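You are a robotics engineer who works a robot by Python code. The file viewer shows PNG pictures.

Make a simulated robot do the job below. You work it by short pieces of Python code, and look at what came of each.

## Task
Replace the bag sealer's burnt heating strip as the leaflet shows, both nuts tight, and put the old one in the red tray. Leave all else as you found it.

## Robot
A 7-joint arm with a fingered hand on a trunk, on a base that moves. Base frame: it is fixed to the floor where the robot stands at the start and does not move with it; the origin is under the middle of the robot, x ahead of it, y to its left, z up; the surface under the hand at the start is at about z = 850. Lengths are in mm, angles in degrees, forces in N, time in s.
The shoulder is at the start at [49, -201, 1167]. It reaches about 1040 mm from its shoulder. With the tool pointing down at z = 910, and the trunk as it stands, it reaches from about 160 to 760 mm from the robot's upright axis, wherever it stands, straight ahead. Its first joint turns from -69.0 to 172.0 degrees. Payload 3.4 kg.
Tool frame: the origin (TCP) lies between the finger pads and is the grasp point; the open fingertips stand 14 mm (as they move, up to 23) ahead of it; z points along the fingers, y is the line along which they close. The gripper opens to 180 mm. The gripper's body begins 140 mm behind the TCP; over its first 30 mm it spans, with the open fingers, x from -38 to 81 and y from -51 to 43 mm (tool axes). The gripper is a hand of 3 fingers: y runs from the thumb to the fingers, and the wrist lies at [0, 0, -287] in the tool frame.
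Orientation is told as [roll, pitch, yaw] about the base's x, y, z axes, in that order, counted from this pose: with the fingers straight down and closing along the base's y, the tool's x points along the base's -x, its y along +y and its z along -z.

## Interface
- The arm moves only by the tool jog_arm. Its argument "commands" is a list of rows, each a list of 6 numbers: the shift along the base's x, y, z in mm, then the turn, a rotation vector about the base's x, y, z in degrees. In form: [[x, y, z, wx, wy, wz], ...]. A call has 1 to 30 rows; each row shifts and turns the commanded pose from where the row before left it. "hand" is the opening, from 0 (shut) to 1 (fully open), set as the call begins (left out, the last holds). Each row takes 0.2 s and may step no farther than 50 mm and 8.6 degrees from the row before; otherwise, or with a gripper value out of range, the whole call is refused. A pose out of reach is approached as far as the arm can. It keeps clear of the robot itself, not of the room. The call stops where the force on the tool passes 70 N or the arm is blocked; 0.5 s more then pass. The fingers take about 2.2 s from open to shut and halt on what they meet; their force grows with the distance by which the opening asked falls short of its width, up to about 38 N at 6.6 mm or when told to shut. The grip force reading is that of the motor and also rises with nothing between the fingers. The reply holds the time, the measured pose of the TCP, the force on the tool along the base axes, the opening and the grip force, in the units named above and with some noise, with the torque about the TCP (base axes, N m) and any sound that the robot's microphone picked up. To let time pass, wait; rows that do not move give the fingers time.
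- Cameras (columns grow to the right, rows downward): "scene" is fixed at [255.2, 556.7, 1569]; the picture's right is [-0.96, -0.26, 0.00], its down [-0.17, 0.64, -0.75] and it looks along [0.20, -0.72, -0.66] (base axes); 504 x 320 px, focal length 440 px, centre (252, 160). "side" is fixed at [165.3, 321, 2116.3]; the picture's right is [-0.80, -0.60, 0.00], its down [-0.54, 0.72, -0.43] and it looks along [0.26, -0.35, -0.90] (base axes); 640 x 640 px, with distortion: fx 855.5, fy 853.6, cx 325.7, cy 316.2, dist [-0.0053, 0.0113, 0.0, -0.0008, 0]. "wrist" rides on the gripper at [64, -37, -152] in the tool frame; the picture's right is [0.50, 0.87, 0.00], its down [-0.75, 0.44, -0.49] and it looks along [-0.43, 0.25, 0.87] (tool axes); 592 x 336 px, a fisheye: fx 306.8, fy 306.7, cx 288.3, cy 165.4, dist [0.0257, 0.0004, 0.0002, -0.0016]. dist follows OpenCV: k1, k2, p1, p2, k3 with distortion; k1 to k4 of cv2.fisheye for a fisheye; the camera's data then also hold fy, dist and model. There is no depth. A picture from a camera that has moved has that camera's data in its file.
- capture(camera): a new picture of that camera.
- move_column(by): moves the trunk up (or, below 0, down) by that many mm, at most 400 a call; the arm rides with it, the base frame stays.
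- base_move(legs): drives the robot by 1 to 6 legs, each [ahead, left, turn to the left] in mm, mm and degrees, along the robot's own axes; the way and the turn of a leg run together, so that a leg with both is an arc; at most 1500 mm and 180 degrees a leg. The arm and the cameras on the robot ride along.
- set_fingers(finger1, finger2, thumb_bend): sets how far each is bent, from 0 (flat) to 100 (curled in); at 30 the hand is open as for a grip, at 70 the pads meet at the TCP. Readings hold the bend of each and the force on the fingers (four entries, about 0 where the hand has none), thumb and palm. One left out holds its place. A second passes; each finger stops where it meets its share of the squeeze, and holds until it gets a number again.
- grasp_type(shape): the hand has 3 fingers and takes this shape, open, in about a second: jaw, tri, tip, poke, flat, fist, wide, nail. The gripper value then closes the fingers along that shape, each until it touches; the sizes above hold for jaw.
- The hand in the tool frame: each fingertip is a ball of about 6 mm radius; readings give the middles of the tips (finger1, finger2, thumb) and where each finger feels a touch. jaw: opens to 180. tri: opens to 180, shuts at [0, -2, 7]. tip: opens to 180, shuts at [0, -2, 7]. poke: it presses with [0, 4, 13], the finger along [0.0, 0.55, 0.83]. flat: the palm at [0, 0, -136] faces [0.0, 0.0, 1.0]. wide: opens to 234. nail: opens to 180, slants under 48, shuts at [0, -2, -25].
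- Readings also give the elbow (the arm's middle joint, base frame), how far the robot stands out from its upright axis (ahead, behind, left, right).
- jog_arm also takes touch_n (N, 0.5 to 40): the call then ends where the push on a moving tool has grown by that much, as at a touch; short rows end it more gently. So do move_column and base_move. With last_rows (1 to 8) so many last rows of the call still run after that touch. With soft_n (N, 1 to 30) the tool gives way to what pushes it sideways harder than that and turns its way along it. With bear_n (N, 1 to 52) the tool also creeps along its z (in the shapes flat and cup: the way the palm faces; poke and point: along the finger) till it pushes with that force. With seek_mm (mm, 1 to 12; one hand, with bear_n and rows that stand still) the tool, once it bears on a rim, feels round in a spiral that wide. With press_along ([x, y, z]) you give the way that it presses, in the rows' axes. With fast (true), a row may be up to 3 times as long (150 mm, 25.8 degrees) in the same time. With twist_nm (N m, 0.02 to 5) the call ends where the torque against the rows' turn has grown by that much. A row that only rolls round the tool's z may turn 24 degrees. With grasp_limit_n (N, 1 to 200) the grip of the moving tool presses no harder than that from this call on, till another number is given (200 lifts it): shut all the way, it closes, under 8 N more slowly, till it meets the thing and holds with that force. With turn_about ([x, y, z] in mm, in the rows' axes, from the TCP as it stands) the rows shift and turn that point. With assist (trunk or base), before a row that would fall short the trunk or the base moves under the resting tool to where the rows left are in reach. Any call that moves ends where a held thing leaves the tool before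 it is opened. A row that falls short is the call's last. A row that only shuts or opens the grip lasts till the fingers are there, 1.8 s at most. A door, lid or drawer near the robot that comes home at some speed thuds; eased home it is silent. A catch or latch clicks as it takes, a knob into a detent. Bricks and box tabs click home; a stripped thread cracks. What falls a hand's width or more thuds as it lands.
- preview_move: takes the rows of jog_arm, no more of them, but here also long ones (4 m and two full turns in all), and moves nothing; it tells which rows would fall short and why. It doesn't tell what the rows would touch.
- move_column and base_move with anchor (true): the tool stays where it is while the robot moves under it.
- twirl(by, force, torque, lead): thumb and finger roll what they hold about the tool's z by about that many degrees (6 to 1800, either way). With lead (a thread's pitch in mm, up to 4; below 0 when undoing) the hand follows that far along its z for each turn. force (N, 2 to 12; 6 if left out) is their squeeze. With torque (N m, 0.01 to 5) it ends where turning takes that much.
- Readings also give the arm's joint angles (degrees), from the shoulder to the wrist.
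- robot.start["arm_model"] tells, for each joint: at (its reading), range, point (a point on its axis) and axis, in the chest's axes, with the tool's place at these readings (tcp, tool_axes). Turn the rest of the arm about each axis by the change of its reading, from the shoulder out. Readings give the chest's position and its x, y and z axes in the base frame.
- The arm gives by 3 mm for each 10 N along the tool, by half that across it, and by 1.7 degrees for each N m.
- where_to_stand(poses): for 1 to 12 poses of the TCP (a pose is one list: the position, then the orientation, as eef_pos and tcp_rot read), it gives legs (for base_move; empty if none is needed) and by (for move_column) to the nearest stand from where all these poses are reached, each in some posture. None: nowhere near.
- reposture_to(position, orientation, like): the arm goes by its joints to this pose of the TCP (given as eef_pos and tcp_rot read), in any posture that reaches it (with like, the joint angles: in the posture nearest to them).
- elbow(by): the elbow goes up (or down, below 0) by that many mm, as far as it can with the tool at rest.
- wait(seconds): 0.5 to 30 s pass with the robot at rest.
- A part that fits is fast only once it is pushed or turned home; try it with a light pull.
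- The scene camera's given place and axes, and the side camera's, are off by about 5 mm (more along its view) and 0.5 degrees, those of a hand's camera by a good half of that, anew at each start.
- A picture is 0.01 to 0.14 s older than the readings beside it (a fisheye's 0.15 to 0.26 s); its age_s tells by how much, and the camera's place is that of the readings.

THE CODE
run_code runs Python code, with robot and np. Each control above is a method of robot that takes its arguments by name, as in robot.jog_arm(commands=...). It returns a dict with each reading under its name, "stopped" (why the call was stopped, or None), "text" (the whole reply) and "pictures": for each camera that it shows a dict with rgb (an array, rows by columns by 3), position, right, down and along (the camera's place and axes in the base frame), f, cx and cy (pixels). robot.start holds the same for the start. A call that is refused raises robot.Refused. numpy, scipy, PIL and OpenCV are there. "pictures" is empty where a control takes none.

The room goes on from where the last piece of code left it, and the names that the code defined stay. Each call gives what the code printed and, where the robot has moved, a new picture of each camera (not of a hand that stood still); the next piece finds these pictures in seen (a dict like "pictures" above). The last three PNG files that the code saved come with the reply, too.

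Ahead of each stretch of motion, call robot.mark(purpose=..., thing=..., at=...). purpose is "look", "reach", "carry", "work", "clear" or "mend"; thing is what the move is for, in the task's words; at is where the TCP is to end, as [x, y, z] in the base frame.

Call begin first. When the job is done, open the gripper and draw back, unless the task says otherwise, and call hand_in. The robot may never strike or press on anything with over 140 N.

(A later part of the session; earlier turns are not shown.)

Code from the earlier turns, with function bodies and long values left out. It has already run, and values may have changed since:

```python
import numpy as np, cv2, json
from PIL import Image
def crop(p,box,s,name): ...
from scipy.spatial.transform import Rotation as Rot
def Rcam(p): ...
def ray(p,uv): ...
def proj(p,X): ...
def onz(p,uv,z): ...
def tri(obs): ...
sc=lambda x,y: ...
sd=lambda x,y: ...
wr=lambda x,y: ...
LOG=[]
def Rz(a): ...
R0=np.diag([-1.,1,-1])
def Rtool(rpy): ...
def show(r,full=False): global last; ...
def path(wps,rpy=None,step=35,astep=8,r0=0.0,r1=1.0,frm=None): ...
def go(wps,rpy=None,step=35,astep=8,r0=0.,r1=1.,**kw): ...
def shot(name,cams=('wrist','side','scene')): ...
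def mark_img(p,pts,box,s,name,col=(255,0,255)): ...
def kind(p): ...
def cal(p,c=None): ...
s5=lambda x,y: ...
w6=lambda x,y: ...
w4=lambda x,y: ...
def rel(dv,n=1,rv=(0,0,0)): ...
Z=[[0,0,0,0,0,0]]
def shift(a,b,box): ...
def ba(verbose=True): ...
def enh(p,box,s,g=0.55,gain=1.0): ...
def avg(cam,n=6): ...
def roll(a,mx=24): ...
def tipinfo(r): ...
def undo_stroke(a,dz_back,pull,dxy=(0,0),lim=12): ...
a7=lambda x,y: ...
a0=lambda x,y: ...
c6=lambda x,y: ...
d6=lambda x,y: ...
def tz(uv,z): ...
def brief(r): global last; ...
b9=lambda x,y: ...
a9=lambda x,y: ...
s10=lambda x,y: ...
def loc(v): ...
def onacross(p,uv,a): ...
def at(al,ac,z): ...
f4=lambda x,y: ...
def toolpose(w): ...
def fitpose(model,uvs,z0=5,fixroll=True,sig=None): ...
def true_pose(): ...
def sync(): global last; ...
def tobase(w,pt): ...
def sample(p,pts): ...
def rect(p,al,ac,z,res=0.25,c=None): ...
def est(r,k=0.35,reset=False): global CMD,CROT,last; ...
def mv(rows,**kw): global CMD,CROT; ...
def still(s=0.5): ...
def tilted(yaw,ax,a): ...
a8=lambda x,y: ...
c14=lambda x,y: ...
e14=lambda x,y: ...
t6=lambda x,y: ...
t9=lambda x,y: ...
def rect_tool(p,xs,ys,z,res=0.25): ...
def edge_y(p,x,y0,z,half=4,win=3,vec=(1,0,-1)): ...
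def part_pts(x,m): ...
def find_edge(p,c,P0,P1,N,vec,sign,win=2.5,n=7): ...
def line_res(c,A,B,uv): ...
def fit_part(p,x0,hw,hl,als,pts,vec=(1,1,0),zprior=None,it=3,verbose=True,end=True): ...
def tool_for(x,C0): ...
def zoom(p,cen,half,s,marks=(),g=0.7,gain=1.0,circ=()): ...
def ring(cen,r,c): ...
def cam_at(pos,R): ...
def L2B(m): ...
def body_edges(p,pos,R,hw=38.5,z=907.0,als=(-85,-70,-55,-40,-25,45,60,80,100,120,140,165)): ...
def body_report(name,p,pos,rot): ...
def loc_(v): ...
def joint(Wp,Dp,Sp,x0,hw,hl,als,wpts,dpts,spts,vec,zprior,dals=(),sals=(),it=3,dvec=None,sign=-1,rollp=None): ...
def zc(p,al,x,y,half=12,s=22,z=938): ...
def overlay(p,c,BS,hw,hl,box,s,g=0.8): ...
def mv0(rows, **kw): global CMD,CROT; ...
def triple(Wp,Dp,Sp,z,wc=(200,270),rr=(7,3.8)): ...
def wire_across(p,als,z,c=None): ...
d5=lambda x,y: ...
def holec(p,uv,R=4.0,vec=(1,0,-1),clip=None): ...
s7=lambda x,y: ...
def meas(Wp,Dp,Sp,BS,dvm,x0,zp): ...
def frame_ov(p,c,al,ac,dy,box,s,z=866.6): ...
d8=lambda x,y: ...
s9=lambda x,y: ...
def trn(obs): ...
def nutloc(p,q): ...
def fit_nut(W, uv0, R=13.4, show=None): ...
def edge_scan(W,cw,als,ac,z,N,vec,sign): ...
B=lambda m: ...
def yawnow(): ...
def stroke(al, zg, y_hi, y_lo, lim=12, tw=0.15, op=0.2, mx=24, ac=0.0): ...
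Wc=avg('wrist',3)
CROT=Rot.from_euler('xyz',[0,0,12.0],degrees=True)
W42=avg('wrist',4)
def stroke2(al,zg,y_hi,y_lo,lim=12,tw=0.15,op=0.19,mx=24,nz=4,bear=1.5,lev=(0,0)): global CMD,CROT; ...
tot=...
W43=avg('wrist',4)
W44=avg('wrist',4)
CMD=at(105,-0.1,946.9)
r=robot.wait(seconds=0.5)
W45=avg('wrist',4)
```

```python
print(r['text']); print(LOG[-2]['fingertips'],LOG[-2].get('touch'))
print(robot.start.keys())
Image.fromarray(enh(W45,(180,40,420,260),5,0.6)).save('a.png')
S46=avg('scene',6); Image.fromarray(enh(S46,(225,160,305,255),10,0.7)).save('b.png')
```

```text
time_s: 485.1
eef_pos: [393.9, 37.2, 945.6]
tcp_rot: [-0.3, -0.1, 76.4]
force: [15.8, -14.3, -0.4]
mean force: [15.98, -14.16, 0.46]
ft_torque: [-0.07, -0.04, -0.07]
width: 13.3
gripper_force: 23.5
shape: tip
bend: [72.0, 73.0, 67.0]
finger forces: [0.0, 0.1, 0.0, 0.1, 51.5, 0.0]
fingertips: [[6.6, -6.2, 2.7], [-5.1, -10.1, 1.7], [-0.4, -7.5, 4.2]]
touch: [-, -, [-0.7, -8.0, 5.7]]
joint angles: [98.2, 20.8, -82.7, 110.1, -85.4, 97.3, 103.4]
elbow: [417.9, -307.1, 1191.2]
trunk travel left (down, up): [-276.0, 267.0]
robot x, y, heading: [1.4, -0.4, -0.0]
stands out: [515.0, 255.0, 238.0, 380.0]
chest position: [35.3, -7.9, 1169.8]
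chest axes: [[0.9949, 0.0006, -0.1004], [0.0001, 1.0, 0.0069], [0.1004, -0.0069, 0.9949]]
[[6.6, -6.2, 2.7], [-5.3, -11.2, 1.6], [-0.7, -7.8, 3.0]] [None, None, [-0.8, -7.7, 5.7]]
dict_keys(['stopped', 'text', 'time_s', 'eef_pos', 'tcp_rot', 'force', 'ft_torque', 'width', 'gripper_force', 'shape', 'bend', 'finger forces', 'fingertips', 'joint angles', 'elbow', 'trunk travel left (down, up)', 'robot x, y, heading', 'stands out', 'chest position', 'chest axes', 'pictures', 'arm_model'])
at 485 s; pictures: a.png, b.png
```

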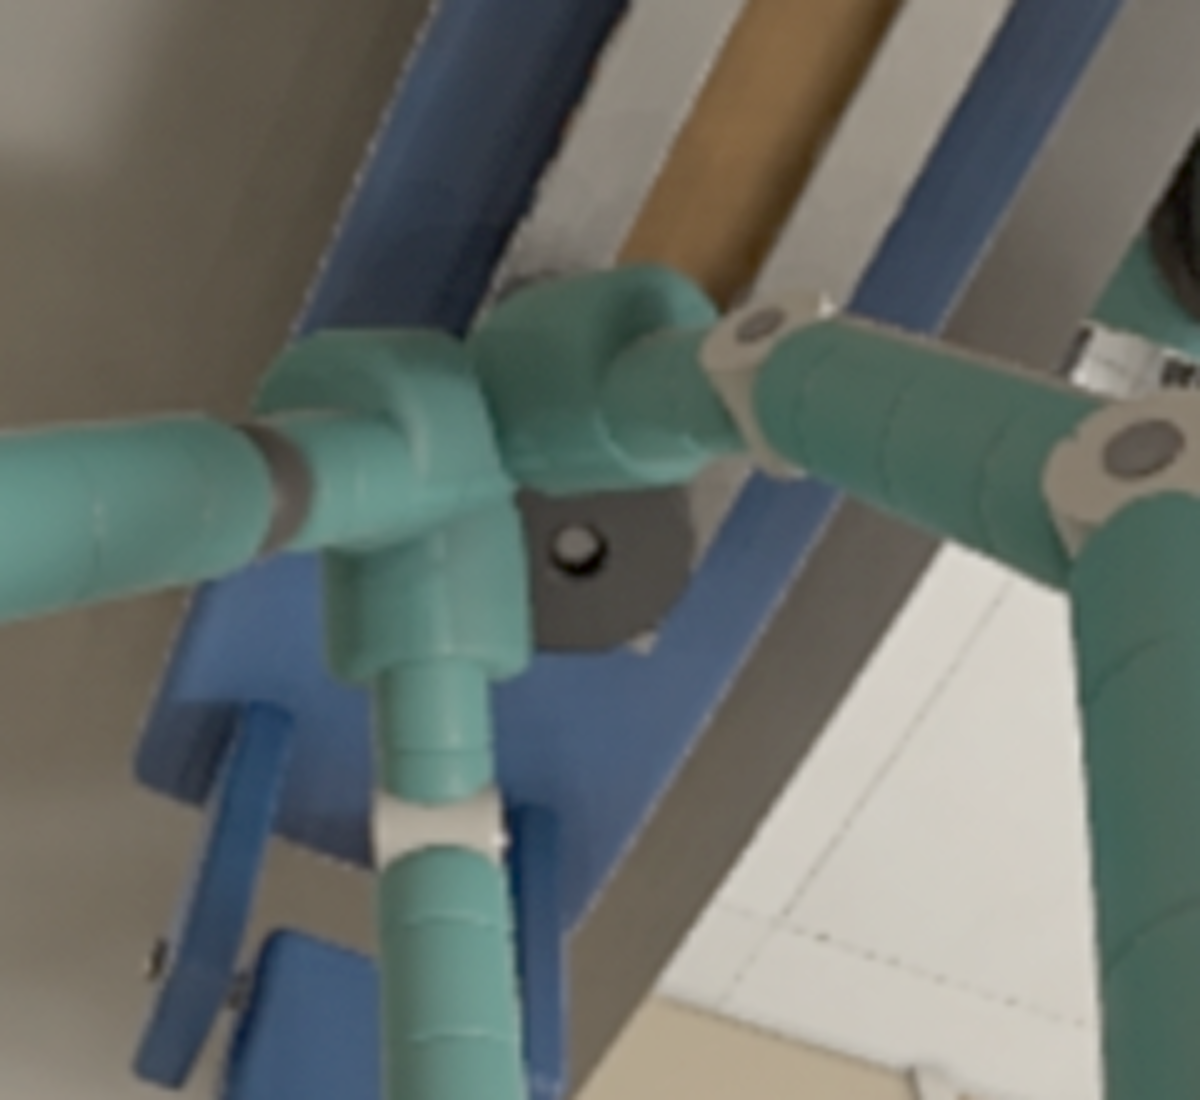

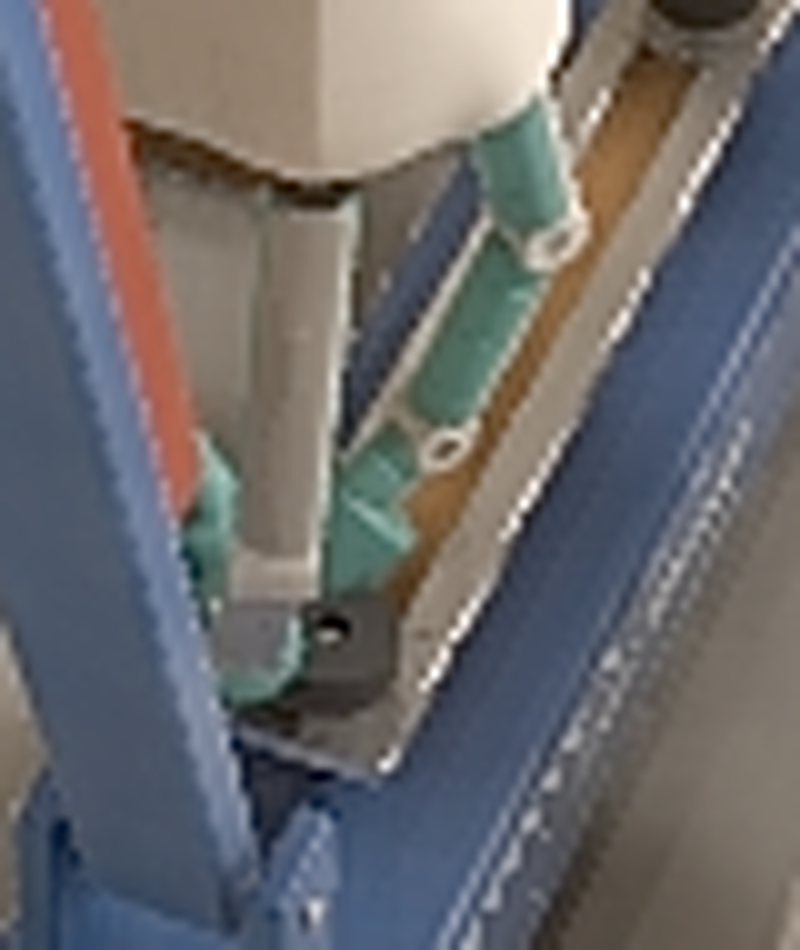

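```python
import re
for l in LOG:
    for ln in l.get('text','').split('\n'):
        if re.search('crack|thud|click|sound|heard|mic',ln): print(l['time_s'],ln)
print(set(k for l in LOG for k in l)-set(LOG[0]))
robot.mark(purpose='mend',thing='nut',at=[float(v) for v in at(105,0,946.3).round(1)])
CMD=at(105.1,-0.1,945.8)
d=np.array([0.75,-0.66,0])*10.5
r=mv0(rel(d,3)+Z,hand=0.07); print(r['fingertips'])
f=np.linalg.norm(r['force']); print('force',f)
if f<7:
    r=mv(rel([0,0,14],3)+Z,touch_n=8); print(r['fingertips'])
W47=avg('wrist',3)
Image.fromarray(enh(W47,(180,40,420,260),5,0.6)).save('a.png')
```

```text
{'stopped in row 12', 'fingers rolled', 'stopped in row 7', 'mean force', 'strokes', 'stopped in row 9', "joints allow a turn about the tool's z of", 'touch', 'stopped in row 6', 'stopped in row 8'}
  est [ 99.4   8.7 945.8] [-0.28  0.04 76.28] read [ 99.8  10.6 947.2] cam [100.9  11.4 946.8] F [7.3, -2.3, 2.1] T [0.04, -0.05, -0.06] w 5.7 ff [0.0, 5.6, 0.0, 0.0, 0.0, 0.0]  
[[9.3, -1.9, 5.6], [-6.7, -6.2, 4.9], [0.1, -7.3, 6.1]]
force 7.936623967405788
at 486 s; pictures: scene, wrist, side, a.png
```

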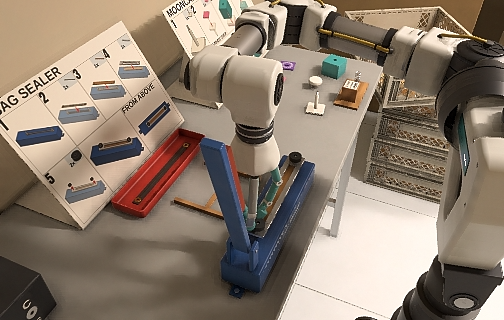

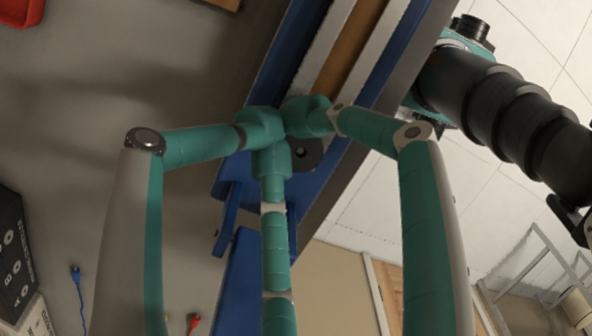

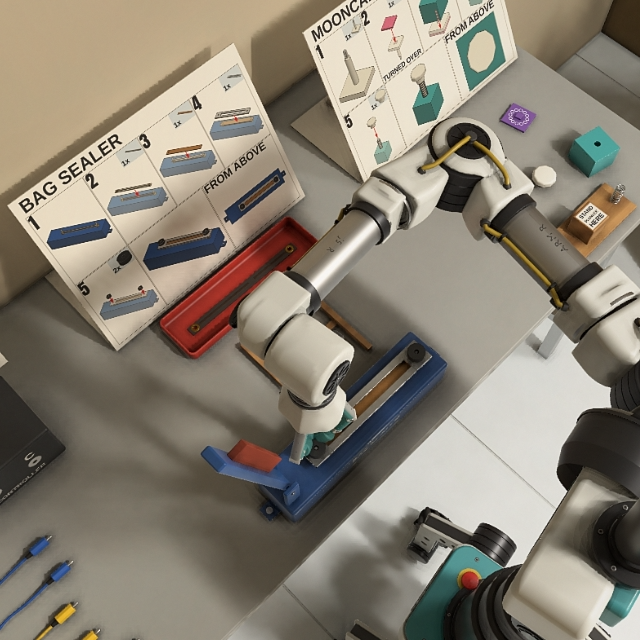

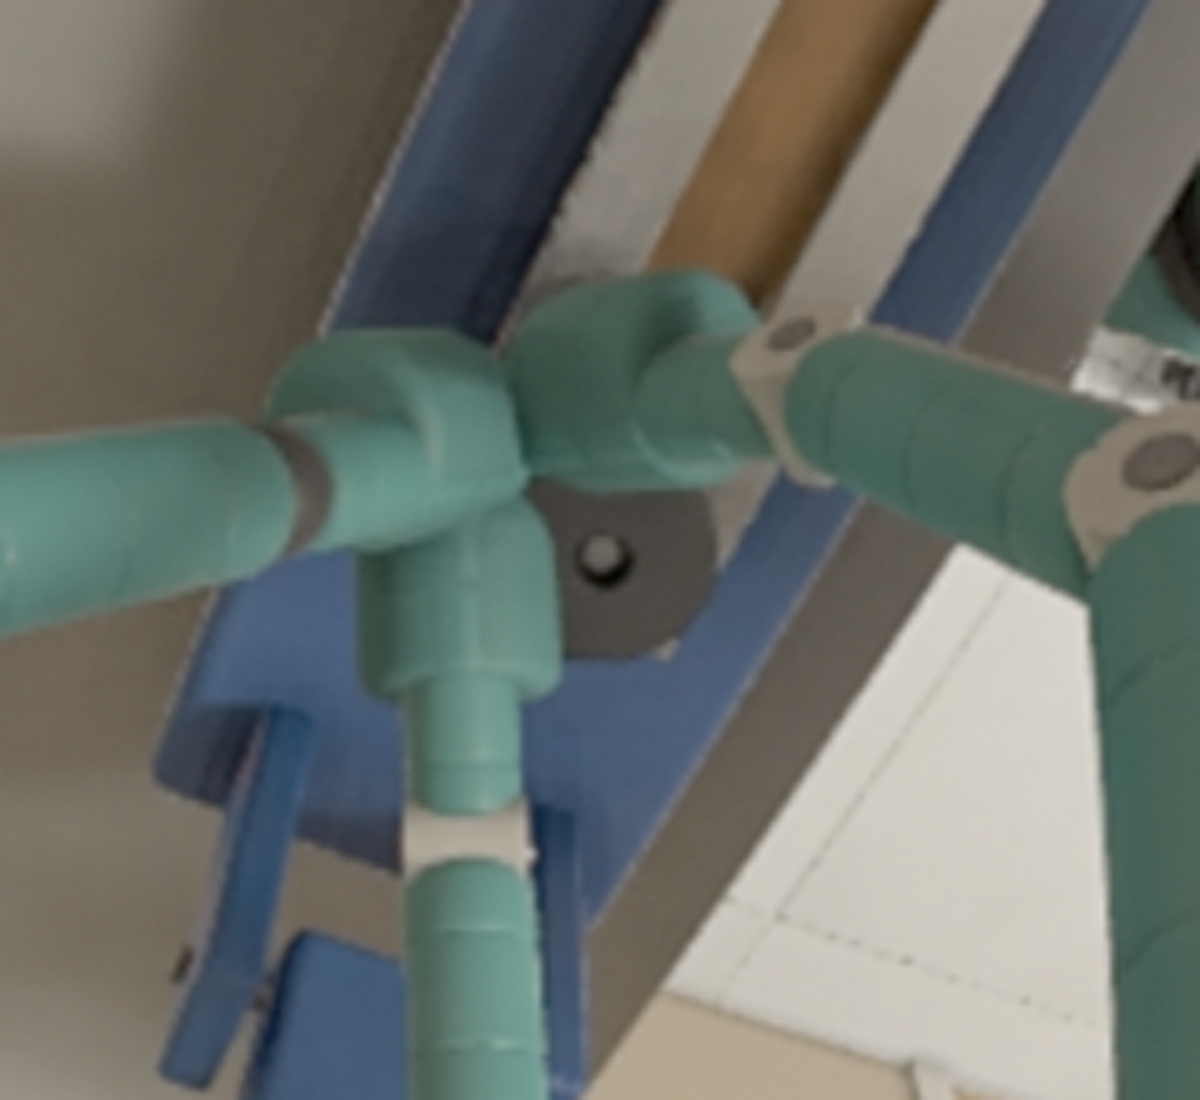

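```python
r=mv([[5,-1.5,0,0,0,0],[3,-1,5,0,0,0],[0,0,10,0,0,0]]+Z); print(r['fingertips'])
if np.linalg.norm(r['force'])<3:
    r=mv(path([at(104.5,0.5,962)],rpy=[0,0,122],step=10)+Z,hand=0.19); tipinfo(r)
still(); W48=avg('wrist',4); S48=avg('scene',6)
cw=cam_at(CMD,CROT.as_matrix()@R0)
im=enh(W48,(180,60,400,240),6,0.7).copy()
for rr in (13.4,3.5): cv2.polylines(im,[np.round((ring(at(105,0,944.5),rr,cw)-(180,60))*6*16).astype(np.int32)],True,(0,255,0),1,cv2.LINE_AA,4)
Image.fromarray(im).save('a.png')
Image.fromarray(enh(S48,(225,160,305,255),10,0.7)).save('b.png')
```

```text
est [100.2  16.1 949.7] [-0.18 -0.67 76.22] read [ 99.6  15.8 949.4] cam [100.8  16.4 950. ] F [6.8, -1.9, 5.1] T [0.02, -0.01, -0.09] w 13.5 ff [0.6, 7.6, 0.0, 0.1, 0.0, 0.1] stopped in row 3: the held thing left the tool; the commande 
[[12.2, 9.3, 7.7], [-9.9, 0.9, 5.8], [-0.4, -12.6, 8.1]]
  est [100.2  16.1 949.7] [-0.18 -0.67 76.22] read [ 99.7  17.1 949.6] cam [102.   17.7 949.8] F [7.88, -2.55, 4.69] T [0.04, -0.06, -0.06] w 12.7 ff [1.0, 10.6, 0.1, 0.0, 0.1, 0.1]
at 488 s; pictures: scene, wrist, side, a.png, b.png
```

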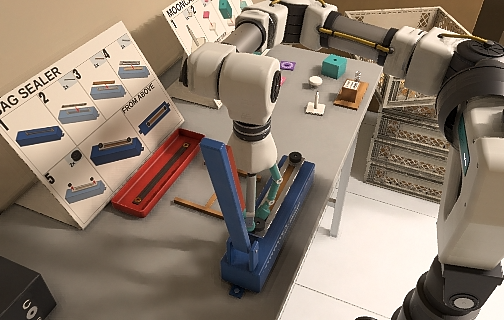

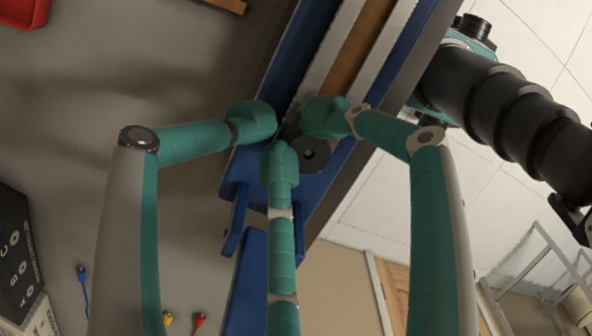

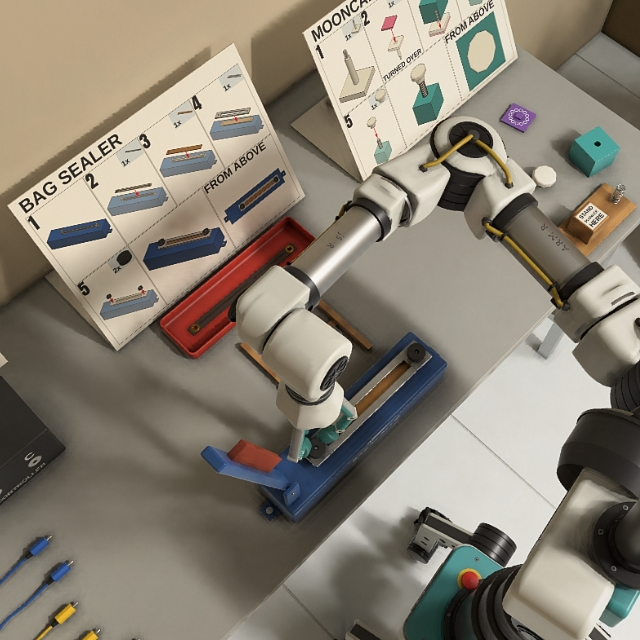

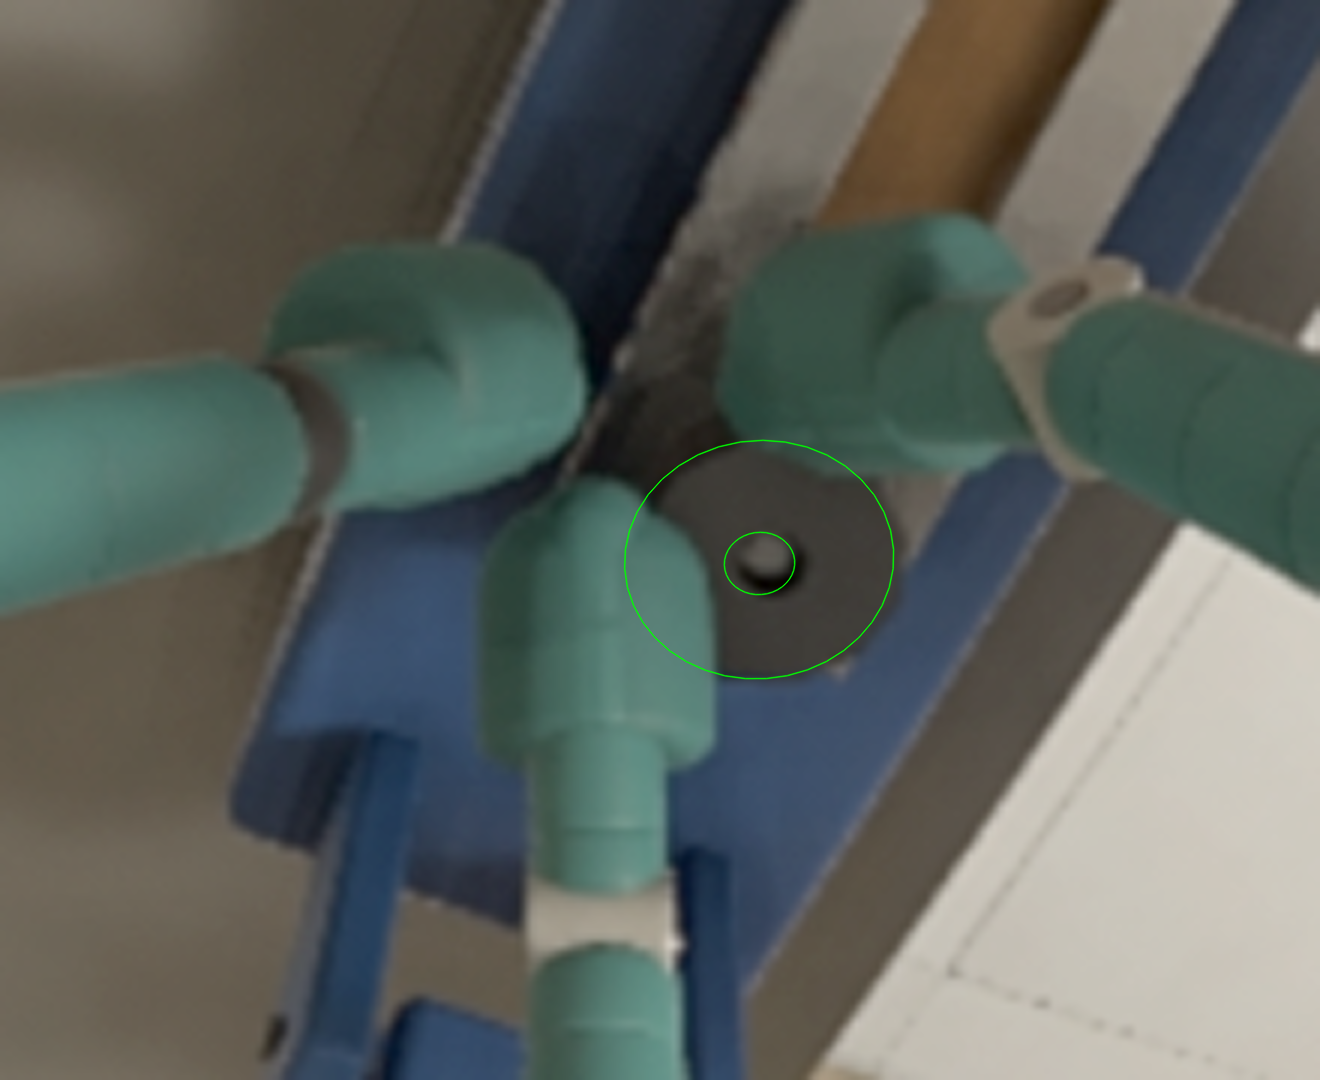

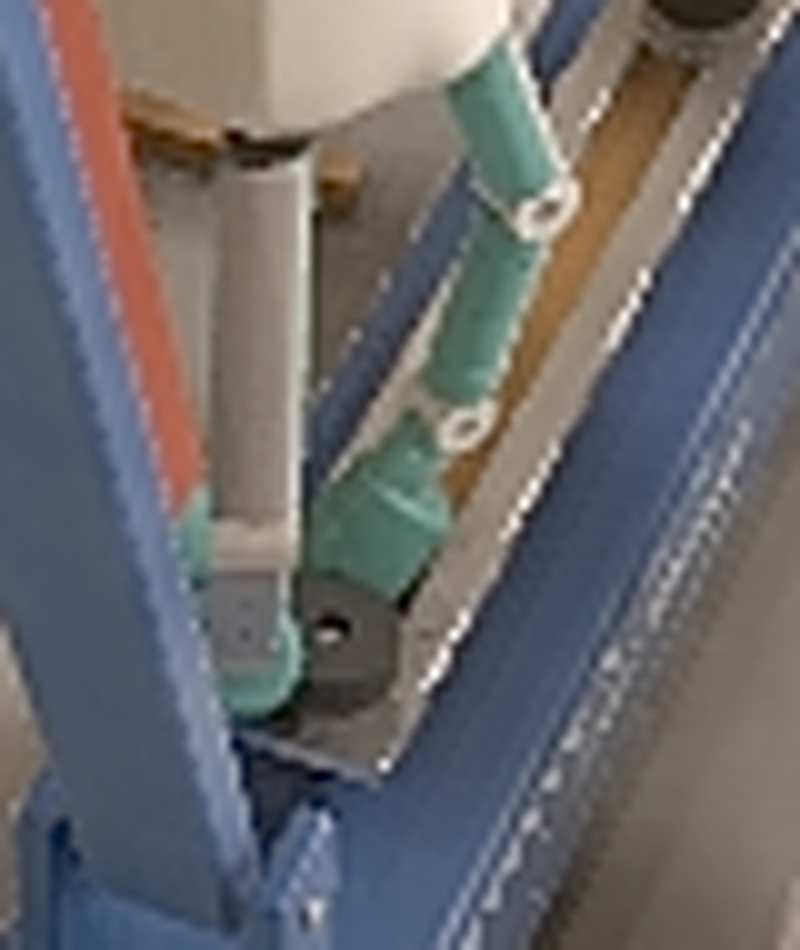

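```python
r=mv(rel([2,0,12],2)+Z,hand=0.15); print(r['fingertips'])
if np.linalg.norm(r['force'])<3:
    r=mv(path([at(104.5,0.5,962)],rpy=[0,0,122],step=10)+Z,hand=0.19); tipinfo(r)
still(); W48=avg('wrist',4); S48=avg('scene',6)
cw=cam_at(CMD,CROT.as_matrix()@R0)
im=enh(W48,(180,60,400,240),6,0.7).copy()
for rr in (13.4,3.5): cv2.polylines(im,[np.round((ring(at(105,0,944.5),rr,cw)-(180,60))*6*16).astype(np.int32)],True,(0,255,0),1,cv2.LINE_AA,4)
Image.fromarray(im).save('a.png')
Image.fromarray(enh(S48,(225,160,305,255),10,0.7)).save('b.png')
```

```text
est [100.4  17.5 961. ] [-0.11 -0.61 76.35] read [ 99.7  16.8 959.9] cam [100.7  16.  959.8] F [-0.6, -0.8, -0.2] T [-0.03, -0.01, 0.0] w 27.8 ff [0.0, 0.0, 0.0, 0.1, 0.0, 0.1]  
[[16.9, 10.0, 7.3], [-18.3, 9.7, 7.1], [-0.7, -19.8, 7.5]]
  est [104.6   0.2 961.6] [  0.05   0.   122.09] read [104.8  -0.1 960.5] cam [104.6  -0.5 961.2] F [-0.7, 0.8, 0.8] T [0.0, -0.02, -0.03] w 34.5 ff [0.1, 0.0, 0.0, 0.0, 0.0, 0.1]  
    j7 58.1 tips centre [ 0.5 -0.9] r 23.2 z [6.8 7.1 7.6] base [388.2  41.8 953.3]
  est [104.6   0.2 961.6] [  0.05   0.   122.09] read [104.9  -0.1 960.4] cam [104.6  -0.5 961.2] F [0.05, 0.34, -0.29] T [-0.01, 0.02, 0.01] w 34.5 ff [0.0, 0.1, 0.0, 0.0, 0.0, 0.0]
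at 492 s; pictures: scene, wrist, side, a.png, b.png
```

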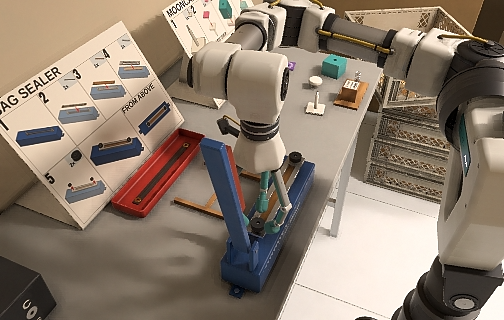

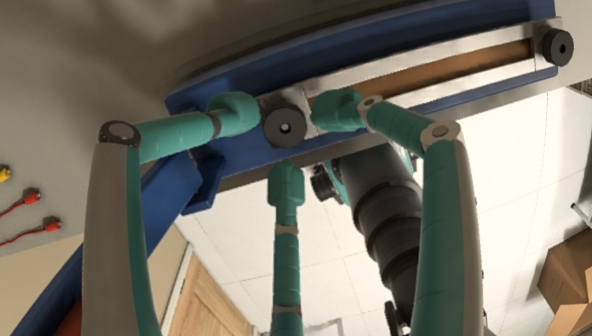

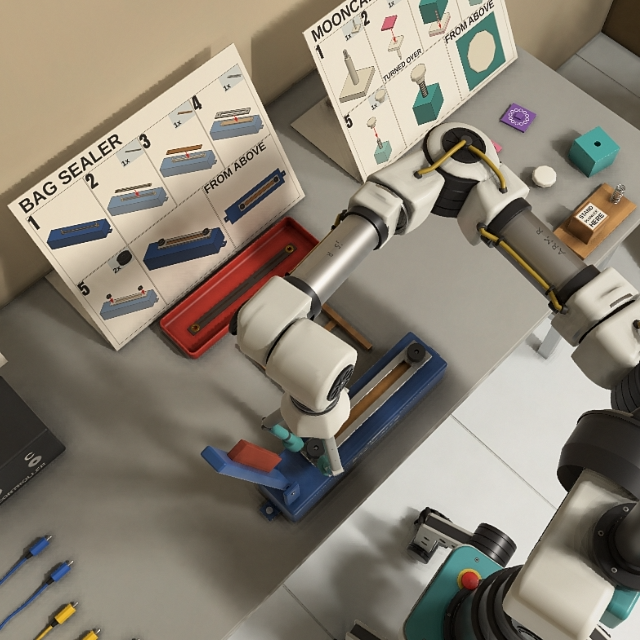

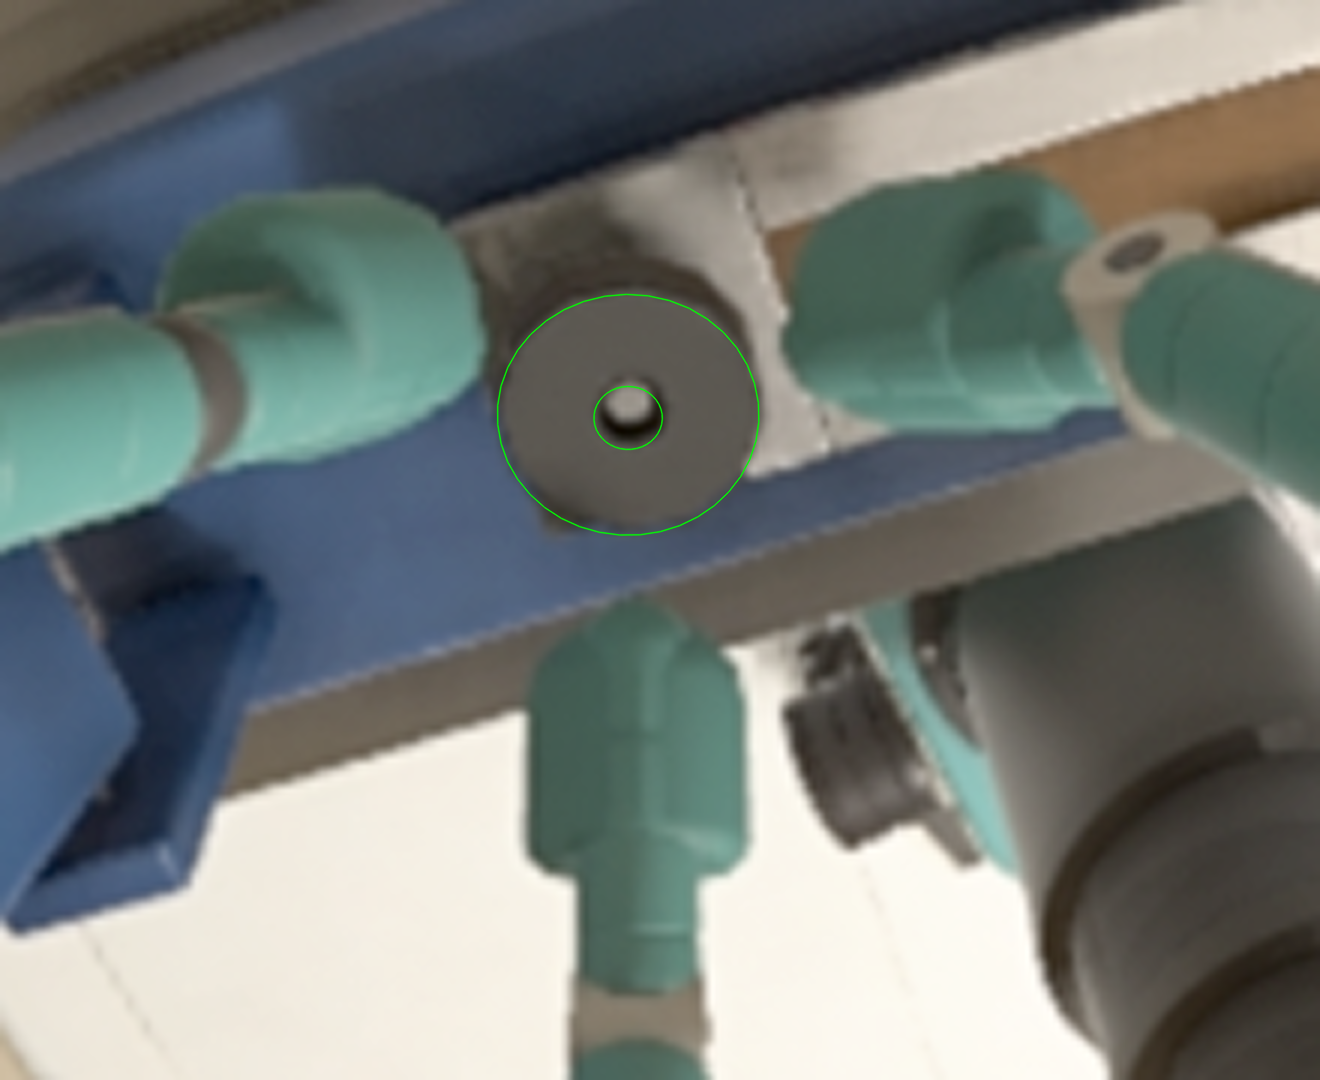

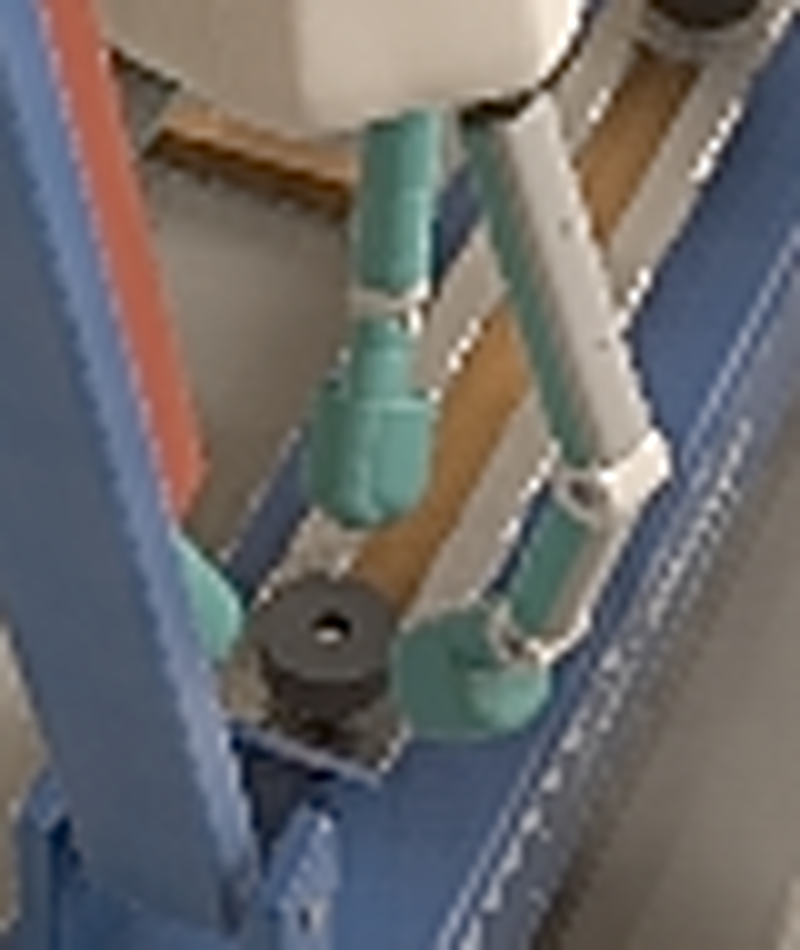

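```python
q=onz(cw,w6(631,409),944.3); print(loc_(q))
tgt=at(104.9,0.2,946.2)
r=mv0(rel(tgt-CMD,2)+Z)
r=mv0(Z*8,hand=0,grasp_limit_n=22); tipinfo(r); print(r['fingertips'],r.get('touch'))
robot.mark(purpose='work',thing='nut',at=[float(v) for v in tgt.round(1)])
Wa=avg('wrist',3); y0=yawnow()
r=robot.jog_arm(commands=roll(-16,4)+Z,twist_nm=0.28); est(r,reset=True); print('turned',y0-yawnow(),r['stopped'],r['fingertips'],r.get('touch'))
Wb2=avg('wrist',3)
Image.fromarray(np.hstack([enh(w,(235,95,340,190),7,0.55) for w in (Wa,Wb2)])).save('a.png')
```

```text
[104.37   0.73 944.3 ]
  est [104.9   0.2 946.2] [  0.05   0.   122.09] read [106.6  -0.7 945.8] cam [106.5  -3.6 946. ] F [-0.2, 0.2, -0.7] T [0.01, -0.04, -0.01] w 34.5 ff [0.0, 0.0, 0.0, 0.0, 0.0, 0.0]  
  est [104.9   0.2 946.2] [  0.05   0.   122.09] read [107.7  -1.3 943.6] cam [107.7  -3.3 944.1] F [0.2, 1.69, 0.03] T [-0.03, -0.01, 0.05] w 24.5 ff [20.5, 18.4, 0.0, 0.0, 21.1, 0.0]  
    j7 58.2 tips centre [ 1.1 -0.8] r 16.7 z [6.4 6.1 6.4] base [387.6  44.3 937.3]
[[14.8, 8.7, 6.4], [-13.4, 7.3, 6.1], [-0.8, -17.4, 6.4]] [[12.5, 6.3, 6.1], [-10.3, 6.1, 5.5], [0.5, -13.6, 5.3]]
  est [106.5  -1.6 943.9] [  0.01   0.1  106.42] read [106.7  -1.6 943.3] cam [106.3  -1.7 944.5] F [-0.1, 1.7, 1.2] T [0.03, 0.01, 0.08] w 25.1 ff [20.3, 22.8, 0.1, 0.0, 20.5, 0.1]  
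turned 15.669883321340194 None [[16.0, 6.5, 6.5], [-11.9, 9.7, 5.7], [-0.8, -17.4, 6.4]] [[13.0, 4.4, 5.4], [-9.1, 9.0, 5.6], [-1.8, -14.0, 5.7]]
at 496 s; pictures: scene, wrist, side, a.png
```

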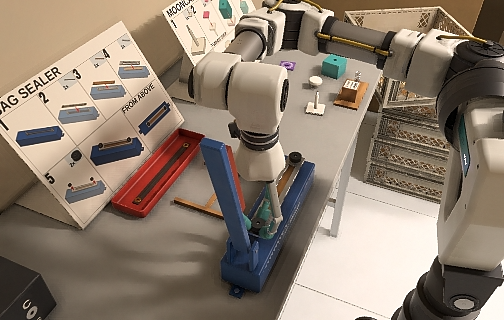

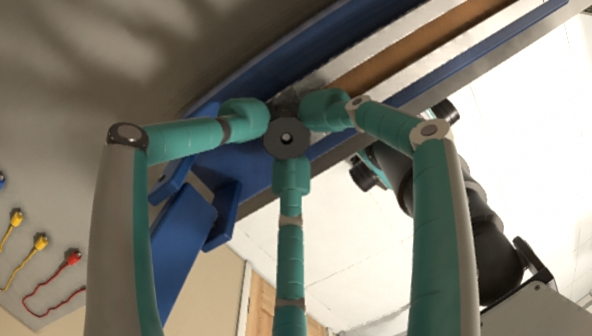

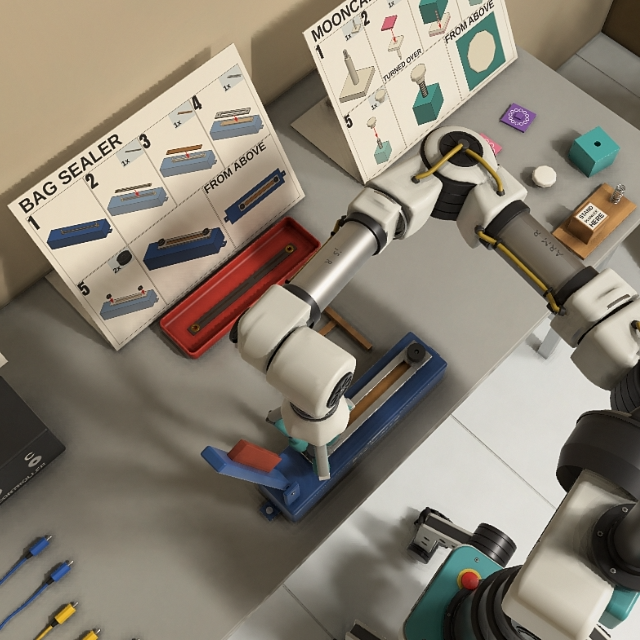

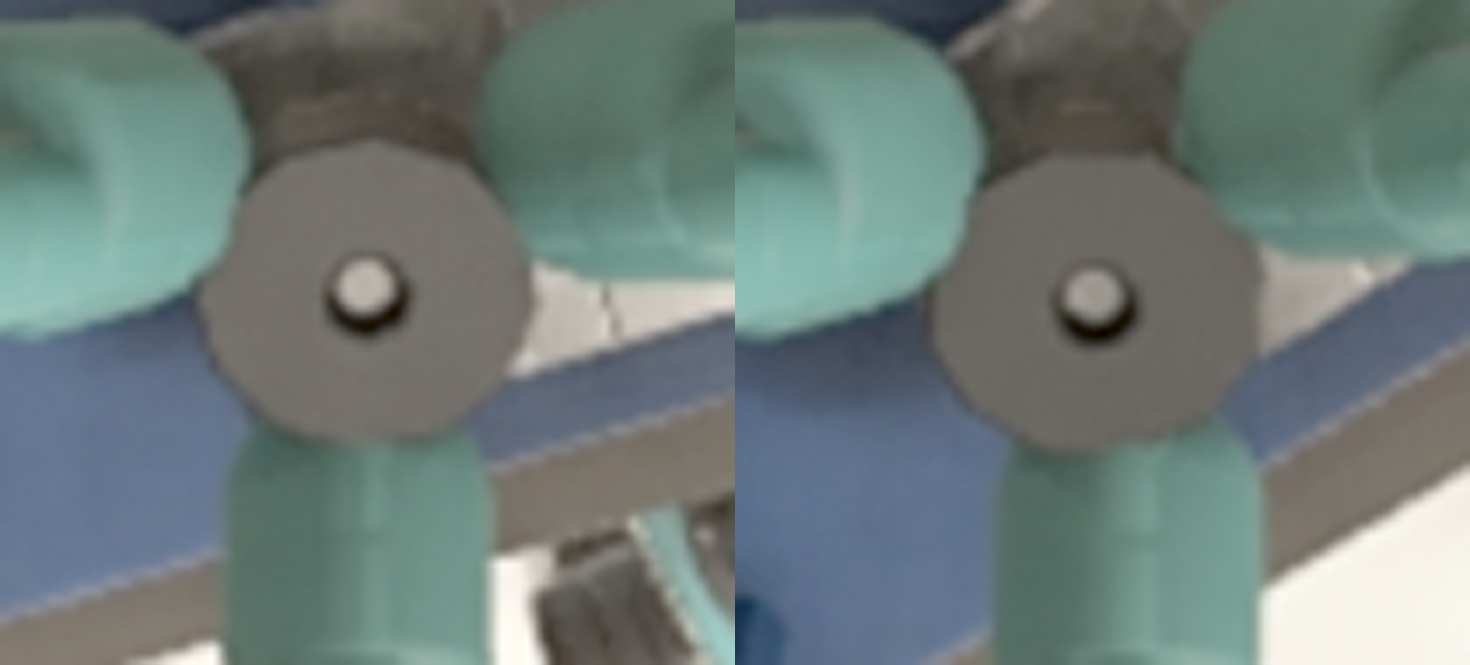

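```python
for i,l in enumerate(LOG):
    if 'fingertips' in l and (360<l['time_s']<387 or 459<l['time_s']):
        t=np.array(l['fingertips']); az=np.degrees(np.arctan2(t[:,1],t[:,0])).round(0)
        print(l['time_s'],'yaw',round(l['tcp_rot'][2]),'Tz',l['ft_torque'][2],'ff',[l['finger forces'][k] for k in (0,1,4)],'tips',l['fingertips'],'touch',l.get('touch'),l['bend'])
print([ (l['time_s'],l.get('fingers rolled'),l.get('strokes'),l['text'][-300:]) for l in LOG if 'strokes' in l])
```

```text
361.3 yaw 15 Tz 0.05 ff [11.9, 11.2, 11.1] tips [[14.1, 8.3, 6.8], [-14.7, 7.8, 6.5], [0.1, -17.3, 6.1]] touch [[10.6, 5.5, 6.7], [-12.3, 7.7, 7.5], [1.3, -13.9, 5.2]] [66.0, 65.0, 64.0]
366.1 yaw -45 Tz 0.02 ff [0.0, 0.1, 0.1] tips [[21.3, 12.3, 7.7], [-21.2, 11.4, 7.3], [-0.1, -24.5, 6.8]] touch None [62.0, 62.0, 62.0]
367.5 yaw -45 Tz -0.03 ff [11.2, 13.4, 13.7] tips [[13.8, 8.4, 6.7], [-15.7, 8.9, 7.5], [-0.8, -15.7, 5.7]] touch [[9.3, 6.9, 7.2], [-13.2, 7.5, 6.6], [-1.0, -12.8, 6.1]] [66.0, 65.0, 65.0]
373.2 yaw 15 Tz 0.11 ff [18.4, 21.1, 19.0] tips [[13.0, 8.6, 5.8], [-15.7, 8.9, 7.5], [-0.2, -15.4, 5.8]] touch [[9.7, 6.7, 6.3], [-13.3, 6.5, 6.4], [-0.9, -12.2, 5.7]] [66.0, 65.0, 65.0]
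373.7 yaw 15 Tz 0.1 ff [18.2, 21.1, 19.0] tips [[13.0, 8.6, 5.8], [-15.7, 8.9, 7.5], [-0.2, -15.4, 5.8]] touch [[9.3, 6.3, 5.3], [-13.3, 6.3, 7.8], [-0.9, -11.9, 5.9]] [66.0, 65.0, 65.0]
377.2 yaw 165 Tz 0.0 ff [0.0, 0.0, 0.0] tips [[21.3, 12.2, 7.9], [-21.1, 11.8, 6.1], [-0.2, -25.0, 7.3]] touch None [62.0, 62.0, 61.0]
379.5 yaw 165 Tz 0.03 ff [24.0, 20.9, 22.0] tips [[15.8, 8.4, 7.5], [-13.4, 8.0, 7.7], [0.9, -13.5, 6.6]] touch [[12.2, 7.9, 7.2], [-10.5, 6.9, 7.4], [0.7, -11.5, 6.7]] [65.0, 66.0, 65.0]
383.4 yaw 103 Tz 0.24 ff [27.2, 23.3, 24.1] tips [[15.8, 8.4, 7.5], [-12.8, 7.8, 6.9], [0.9, -13.5, 6.6]] touch [[14.1, 7.0, 7.3], [-10.1, 6.0, 7.3], [1.3, -10.5, 5.9]] [64.0, 66.0, 65.0]
383.9 yaw 103 Tz 0.31 ff [27.3, 23.6, 23.9] tips [[16.0, 9.8, 7.7], [-12.8, 7.8, 6.9], [0.9, -13.5, 6.6]] touch [[14.3, 9.5, 7.4], [-9.7, 6.3, 6.9], [1.3, -10.8, 6.6]] [64.0, 66.0, 65.0]
386.0 yaw 86 Tz 0.37 ff [28.7, 23.7, 23.8] tips [[16.6, 9.8, 7.2], [-11.6, 9.6, 6.9], [0.9, -13.5, 6.6]] touch [[14.5, 7.6, 6.2], [-9.7, 7.9, 7.2], [0.7, -11.4, 5.5]] [64.0, 66.0, 65.0]
386.5 yaw 86 Tz 0.37 ff [28.7, 23.6, 23.7] tips [[16.6, 9.8, 7.2], [-11.6, 9.6, 6.9], [0.9, -13.5, 6.6]] touch [[14.4, 7.6, 6.4], [-9.8, 6.8, 7.4], [0.8, -10.7, 5.7]] [64.0, 66.0, 65.0]
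460.2 yaw 12 Tz 0.05 ff [11.4, 11.6, 12.7] tips [[13.6, 8.6, 6.6], [-16.4, 8.6, 7.0], [-0.2, -15.4, 6.3]] touch [[11.6, 7.0, 6.9], [-12.5, 7.0, 6.8], [-1.0, -11.5, 6.4]] [66.0, 65.0, 65.0]
464.8 yaw -173 Tz -0.02 ff [0.1, 0.0, 0.0] tips [[20.1, 12.2, 6.6], [-21.7, 12.0, 6.6], [-0.3, -23.5, 7.2]] touch None [63.0, 62.0, 62.0]
466.7 yaw -173 Tz 0.04 ff [14.7, 15.5, 15.3] tips [[15.1, 7.3, 7.2], [-14.3, 8.9, 7.1], [-0.3, -16.3, 6.2]] touch [[11.9, 7.0, 7.2], [-12.1, 6.9, 7.2], [-0.1, -11.8, 5.9]] [66.0, 65.0, 65.0]
471.3 yaw 12 Tz 0.11 ff [21.9, 24.1, 21.6] tips [[14.4, 7.6, 6.9], [-14.3, 8.9, 7.1], [0.1, -15.8, 6.0]] touch [[11.2, 7.1, 7.0], [-11.4, 7.0, 6.9], [-0.8, -12.4, 5.8]] [66.0, 65.0, 65.0]
471.8 yaw 12 Tz 0.12 ff [21.9, 24.1, 21.5] tips [[14.4, 7.6, 6.9], [-14.3, 8.9, 7.1], [0.1, -15.8, 6.0]] touch [[10.6, 7.2, 7.3], [-11.4, 6.3, 6.3], [-0.4, -12.0, 5.6]] [66.0, 65.0, 65.0]
475.3 yaw -173 Tz -0.03 ff [0.1, 0.0, 0.1] tips [[20.9, 12.5, 7.2], [-20.0, 10.5, 6.5], [-0.4, -23.3, 6.8]] touch None [62.0, 62.0, 62.0]
477.5 yaw -173 Tz -0.02 ff [15.4, 15.5, 17.2] tips [[14.3, 9.1, 7.5], [-14.7, 8.6, 7.0], [-0.2, -16.1, 5.7]] touch [[11.5, 6.9, 7.0], [-11.6, 7.3, 7.3], [-0.2, -12.2, 5.8]] [66.0, 65.0, 65.0]
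484.6 yaw 76 Tz -0.04 ff [0.0, 0.0, 49.0] tips [[6.6, -6.2, 2.7], [-5.3, -11.2, 1.6], [-0.7, -7.8, 3.0]] touch [None, None, [-0.8, -7.7, 5.7]] [71.0, 73.0, 66.0]
485.1 yaw 76 Tz -0.07 ff [0.0, 0.1, 51.5] tips [[6.6, -6.2, 2.7], [-5.1, -10.1, 1.7], [-0.4, -7.5, 4.2]] touch [None, None, [-0.7, -8.0, 5.7]] [72.0, 73.0, 67.0]
486.4 yaw 76 Tz -0.06 ff [0.0, 5.6, 0.0] tips [[9.3, -1.9, 5.6], [-6.7, -6.2, 4.9], [0.1, -7.3, 6.1]] touch [None, [-7.9, -0.9, 3.0], None] [70.0, 71.0, 69.0]
487.3 yaw 76 Tz -0.09 ff [0.6, 7.6, 0.0] tips [[12.2, 9.3, 7.7], [-9.9, 0.9, 5.8], [-0.4, -12.6, 8.1]] touch [[7.9, 10.8, 8.0], [-13.1, 6.8, 5.5], None] [66.0, 69.0, 67.0]
487.9 yaw 76 Tz -0.06 ff [1.0, 10.6, 0.1] tips [[12.5, 9.4, 8.0], [-9.8, 0.2, 6.1], [-0.4, -12.6, 8.1]] touch [[6.5, 9.2, 8.1], [-13.1, 7.3, 6.3], None] [66.0, 69.0, 67.0]
489.1 yaw 77 Tz 0.0 ff [0.0, 0.0, 0.0] tips [[16.9, 10.0, 7.3], [-18.3, 9.7, 7.1], [-0.7, -19.8, 7.5]] touch None [64.0, 64.0, 64.0]
491.1 yaw 122 Tz -0.03 ff [0.1, 0.0, 0.0] tips [[20.2, 11.4, 6.8], [-19.3, 11.1, 7.1], [0.0, -24.1, 7.6]] touch None [63.0, 63.0, 62.0]
491.6 yaw 122 Tz 0.01 ff [0.0, 0.1, 0.0] tips [[20.2, 11.4, 6.8], [-19.3, 11.1, 7.1], [0.0, -24.1, 7.6]] touch None [63.0, 63.0, 62.0]
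492.6 yaw 122 Tz -0.01 ff [0.0, 0.0, 0.0] tips [[20.2, 11.4, 6.8], [-19.3, 11.1, 7.1], [0.0, -24.1, 7.6]] touch None [63.0, 63.0, 62.0]
494.8 yaw 122 Tz 0.05 ff [20.5, 18.4, 21.1] tips [[14.8, 8.7, 6.4], [-13.4, 7.3, 6.1], [-0.8, -17.4, 6.4]] touch [[12.5, 6.3, 6.1], [-10.3, 6.1, 5.5], [0.5, -13.6, 5.3]] [65.0, 67.0, 64.0]
496.5 yaw 106 Tz 0.08 ff [20.3, 22.8, 20.5] tips [[16.0, 6.5, 6.5], [-11.9, 9.7, 5.7], [-0.8, -17.4, 6.4]] touch [[13.0, 4.4, 5.4], [-9.1, 9.0, 5.6], [-1.8, -14.0, 5.7]] [66.0, 66.0, 64.0]
[(32.9, -360.0, 3, ' [293.7, -498.5, 1135.3]\ntrunk travel left (down, up): [-273.0, 269.0]\nrobot x, y, heading: [1.4, -0.4, -0.0]\nstands out: [467.0, 255.0, 238.0, 581.0]\nchest position: [33.0, -4.5, 1167.1]\nchest axes: [[0.995, 0.0004, -0.1], [0.0, 1.0, 0.0045], [0.1, -0.0044, 0.995]]\nfingers rolled: -360.0\nstrokes: 3')]
at 496 s; pictures: none, as the robot has not moved
```

```python
uv=fit_nut(Wb2,(286.7,138.6)); print(uv,tz(uv,CMD[2]-944.4), 'B grip:',tz(fit_nut(Wc,(292,138)),0.6))
offn=tz(uv,CMD[2]-944.4); Rn=CROT.as_matrix()@R0
want=np.array([2.0,2.2,0]); sh=Rn@np.r_[(offn[:2]-want[:2]),0]+np.array([0,0,1.5]); print('shift',sh)
r=mv0(Z*2+rel(sh,2)+Z,hand=0.19)
r=mv0(Z*9,hand=0,grasp_limit_n=23); tipinfo(r); print(r['fingertips'])
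Wa=avg('wrist',3); y0=yawnow(); uv=fit_nut(Wa,(291,138)); offn=tz(uv,CMD[2]-944.4); print(uv,offn)
ta=[float(v) for v in (CROT.as_matrix()@R0@np.r_[offn[:2],0]).round(2)]
r=robot.jog_arm(commands=roll(-12,4)+Z,twist_nm=0.28,turn_about=ta); est(r,reset=True); print('turned',y0-yawnow(),r['stopped'],r['fingertips'])
Wb2=avg('wrist',3)
Image.fromarray(np.hstack([enh(w,(235,95,340,190),7,0.55) for w in (Wa,Wb2)])).save('a.png')
```

```text
[286.83 139.15] [ 1.59  0.23 -0.51] B grip: [3.11 2.95 0.6 ]
shift [1.78 0.95 1.5 ]
  est [107.7   0.  945.4] [  0.01   0.1  106.42] read [106.4   1.1 947.9] cam [106.6   0.9 946. ] F [0.1, -0.2, 0.4] T [0.01, 0.0, -0.02] w 32.8 ff [0.0, 0.0, 0.1, 0.1, 0.0, 0.0]  
  est [107.7   0.  945.4] [  0.01   0.1  106.42] read [107.    1.1 947.3] cam [106.4   0.8 946.5] F [1.07, -0.29, -0.07] T [-0.01, 0.05, 0.07] w 22.5 ff [19.5, 22.6, 0.0, 0.0, 21.4, 0.0]  
    j7 74.0 tips centre [-0.1  0.9] r 16.4 z [7.2 7.4 5.2] base [387.7  43.6 940.7]
[[14.7, 8.0, 7.2], [-14.9, 7.9, 7.4], [-0.2, -15.5, 5.2]]
[288.99 139.6 ] [1.35 1.77 0.99]
  est [107.5   1.1 946.7] [-0.09  0.25 94.58] read [107.3   1.2 947.1] cam [107.6   1.1 946.3] F [0.8, 1.3, 0.1] T [-0.01, 0.04, 0.27] w 22.5 ff [22.5, 23.6, 0.0, 0.0, 20.9, 0.0]  
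turned 11.836365755583898 None [[16.4, 6.4, 6.6], [-12.4, 11.2, 6.9], [0.8, -13.2, 6.9]]
at 503 s; pictures: scene, wrist, side, a.png
```

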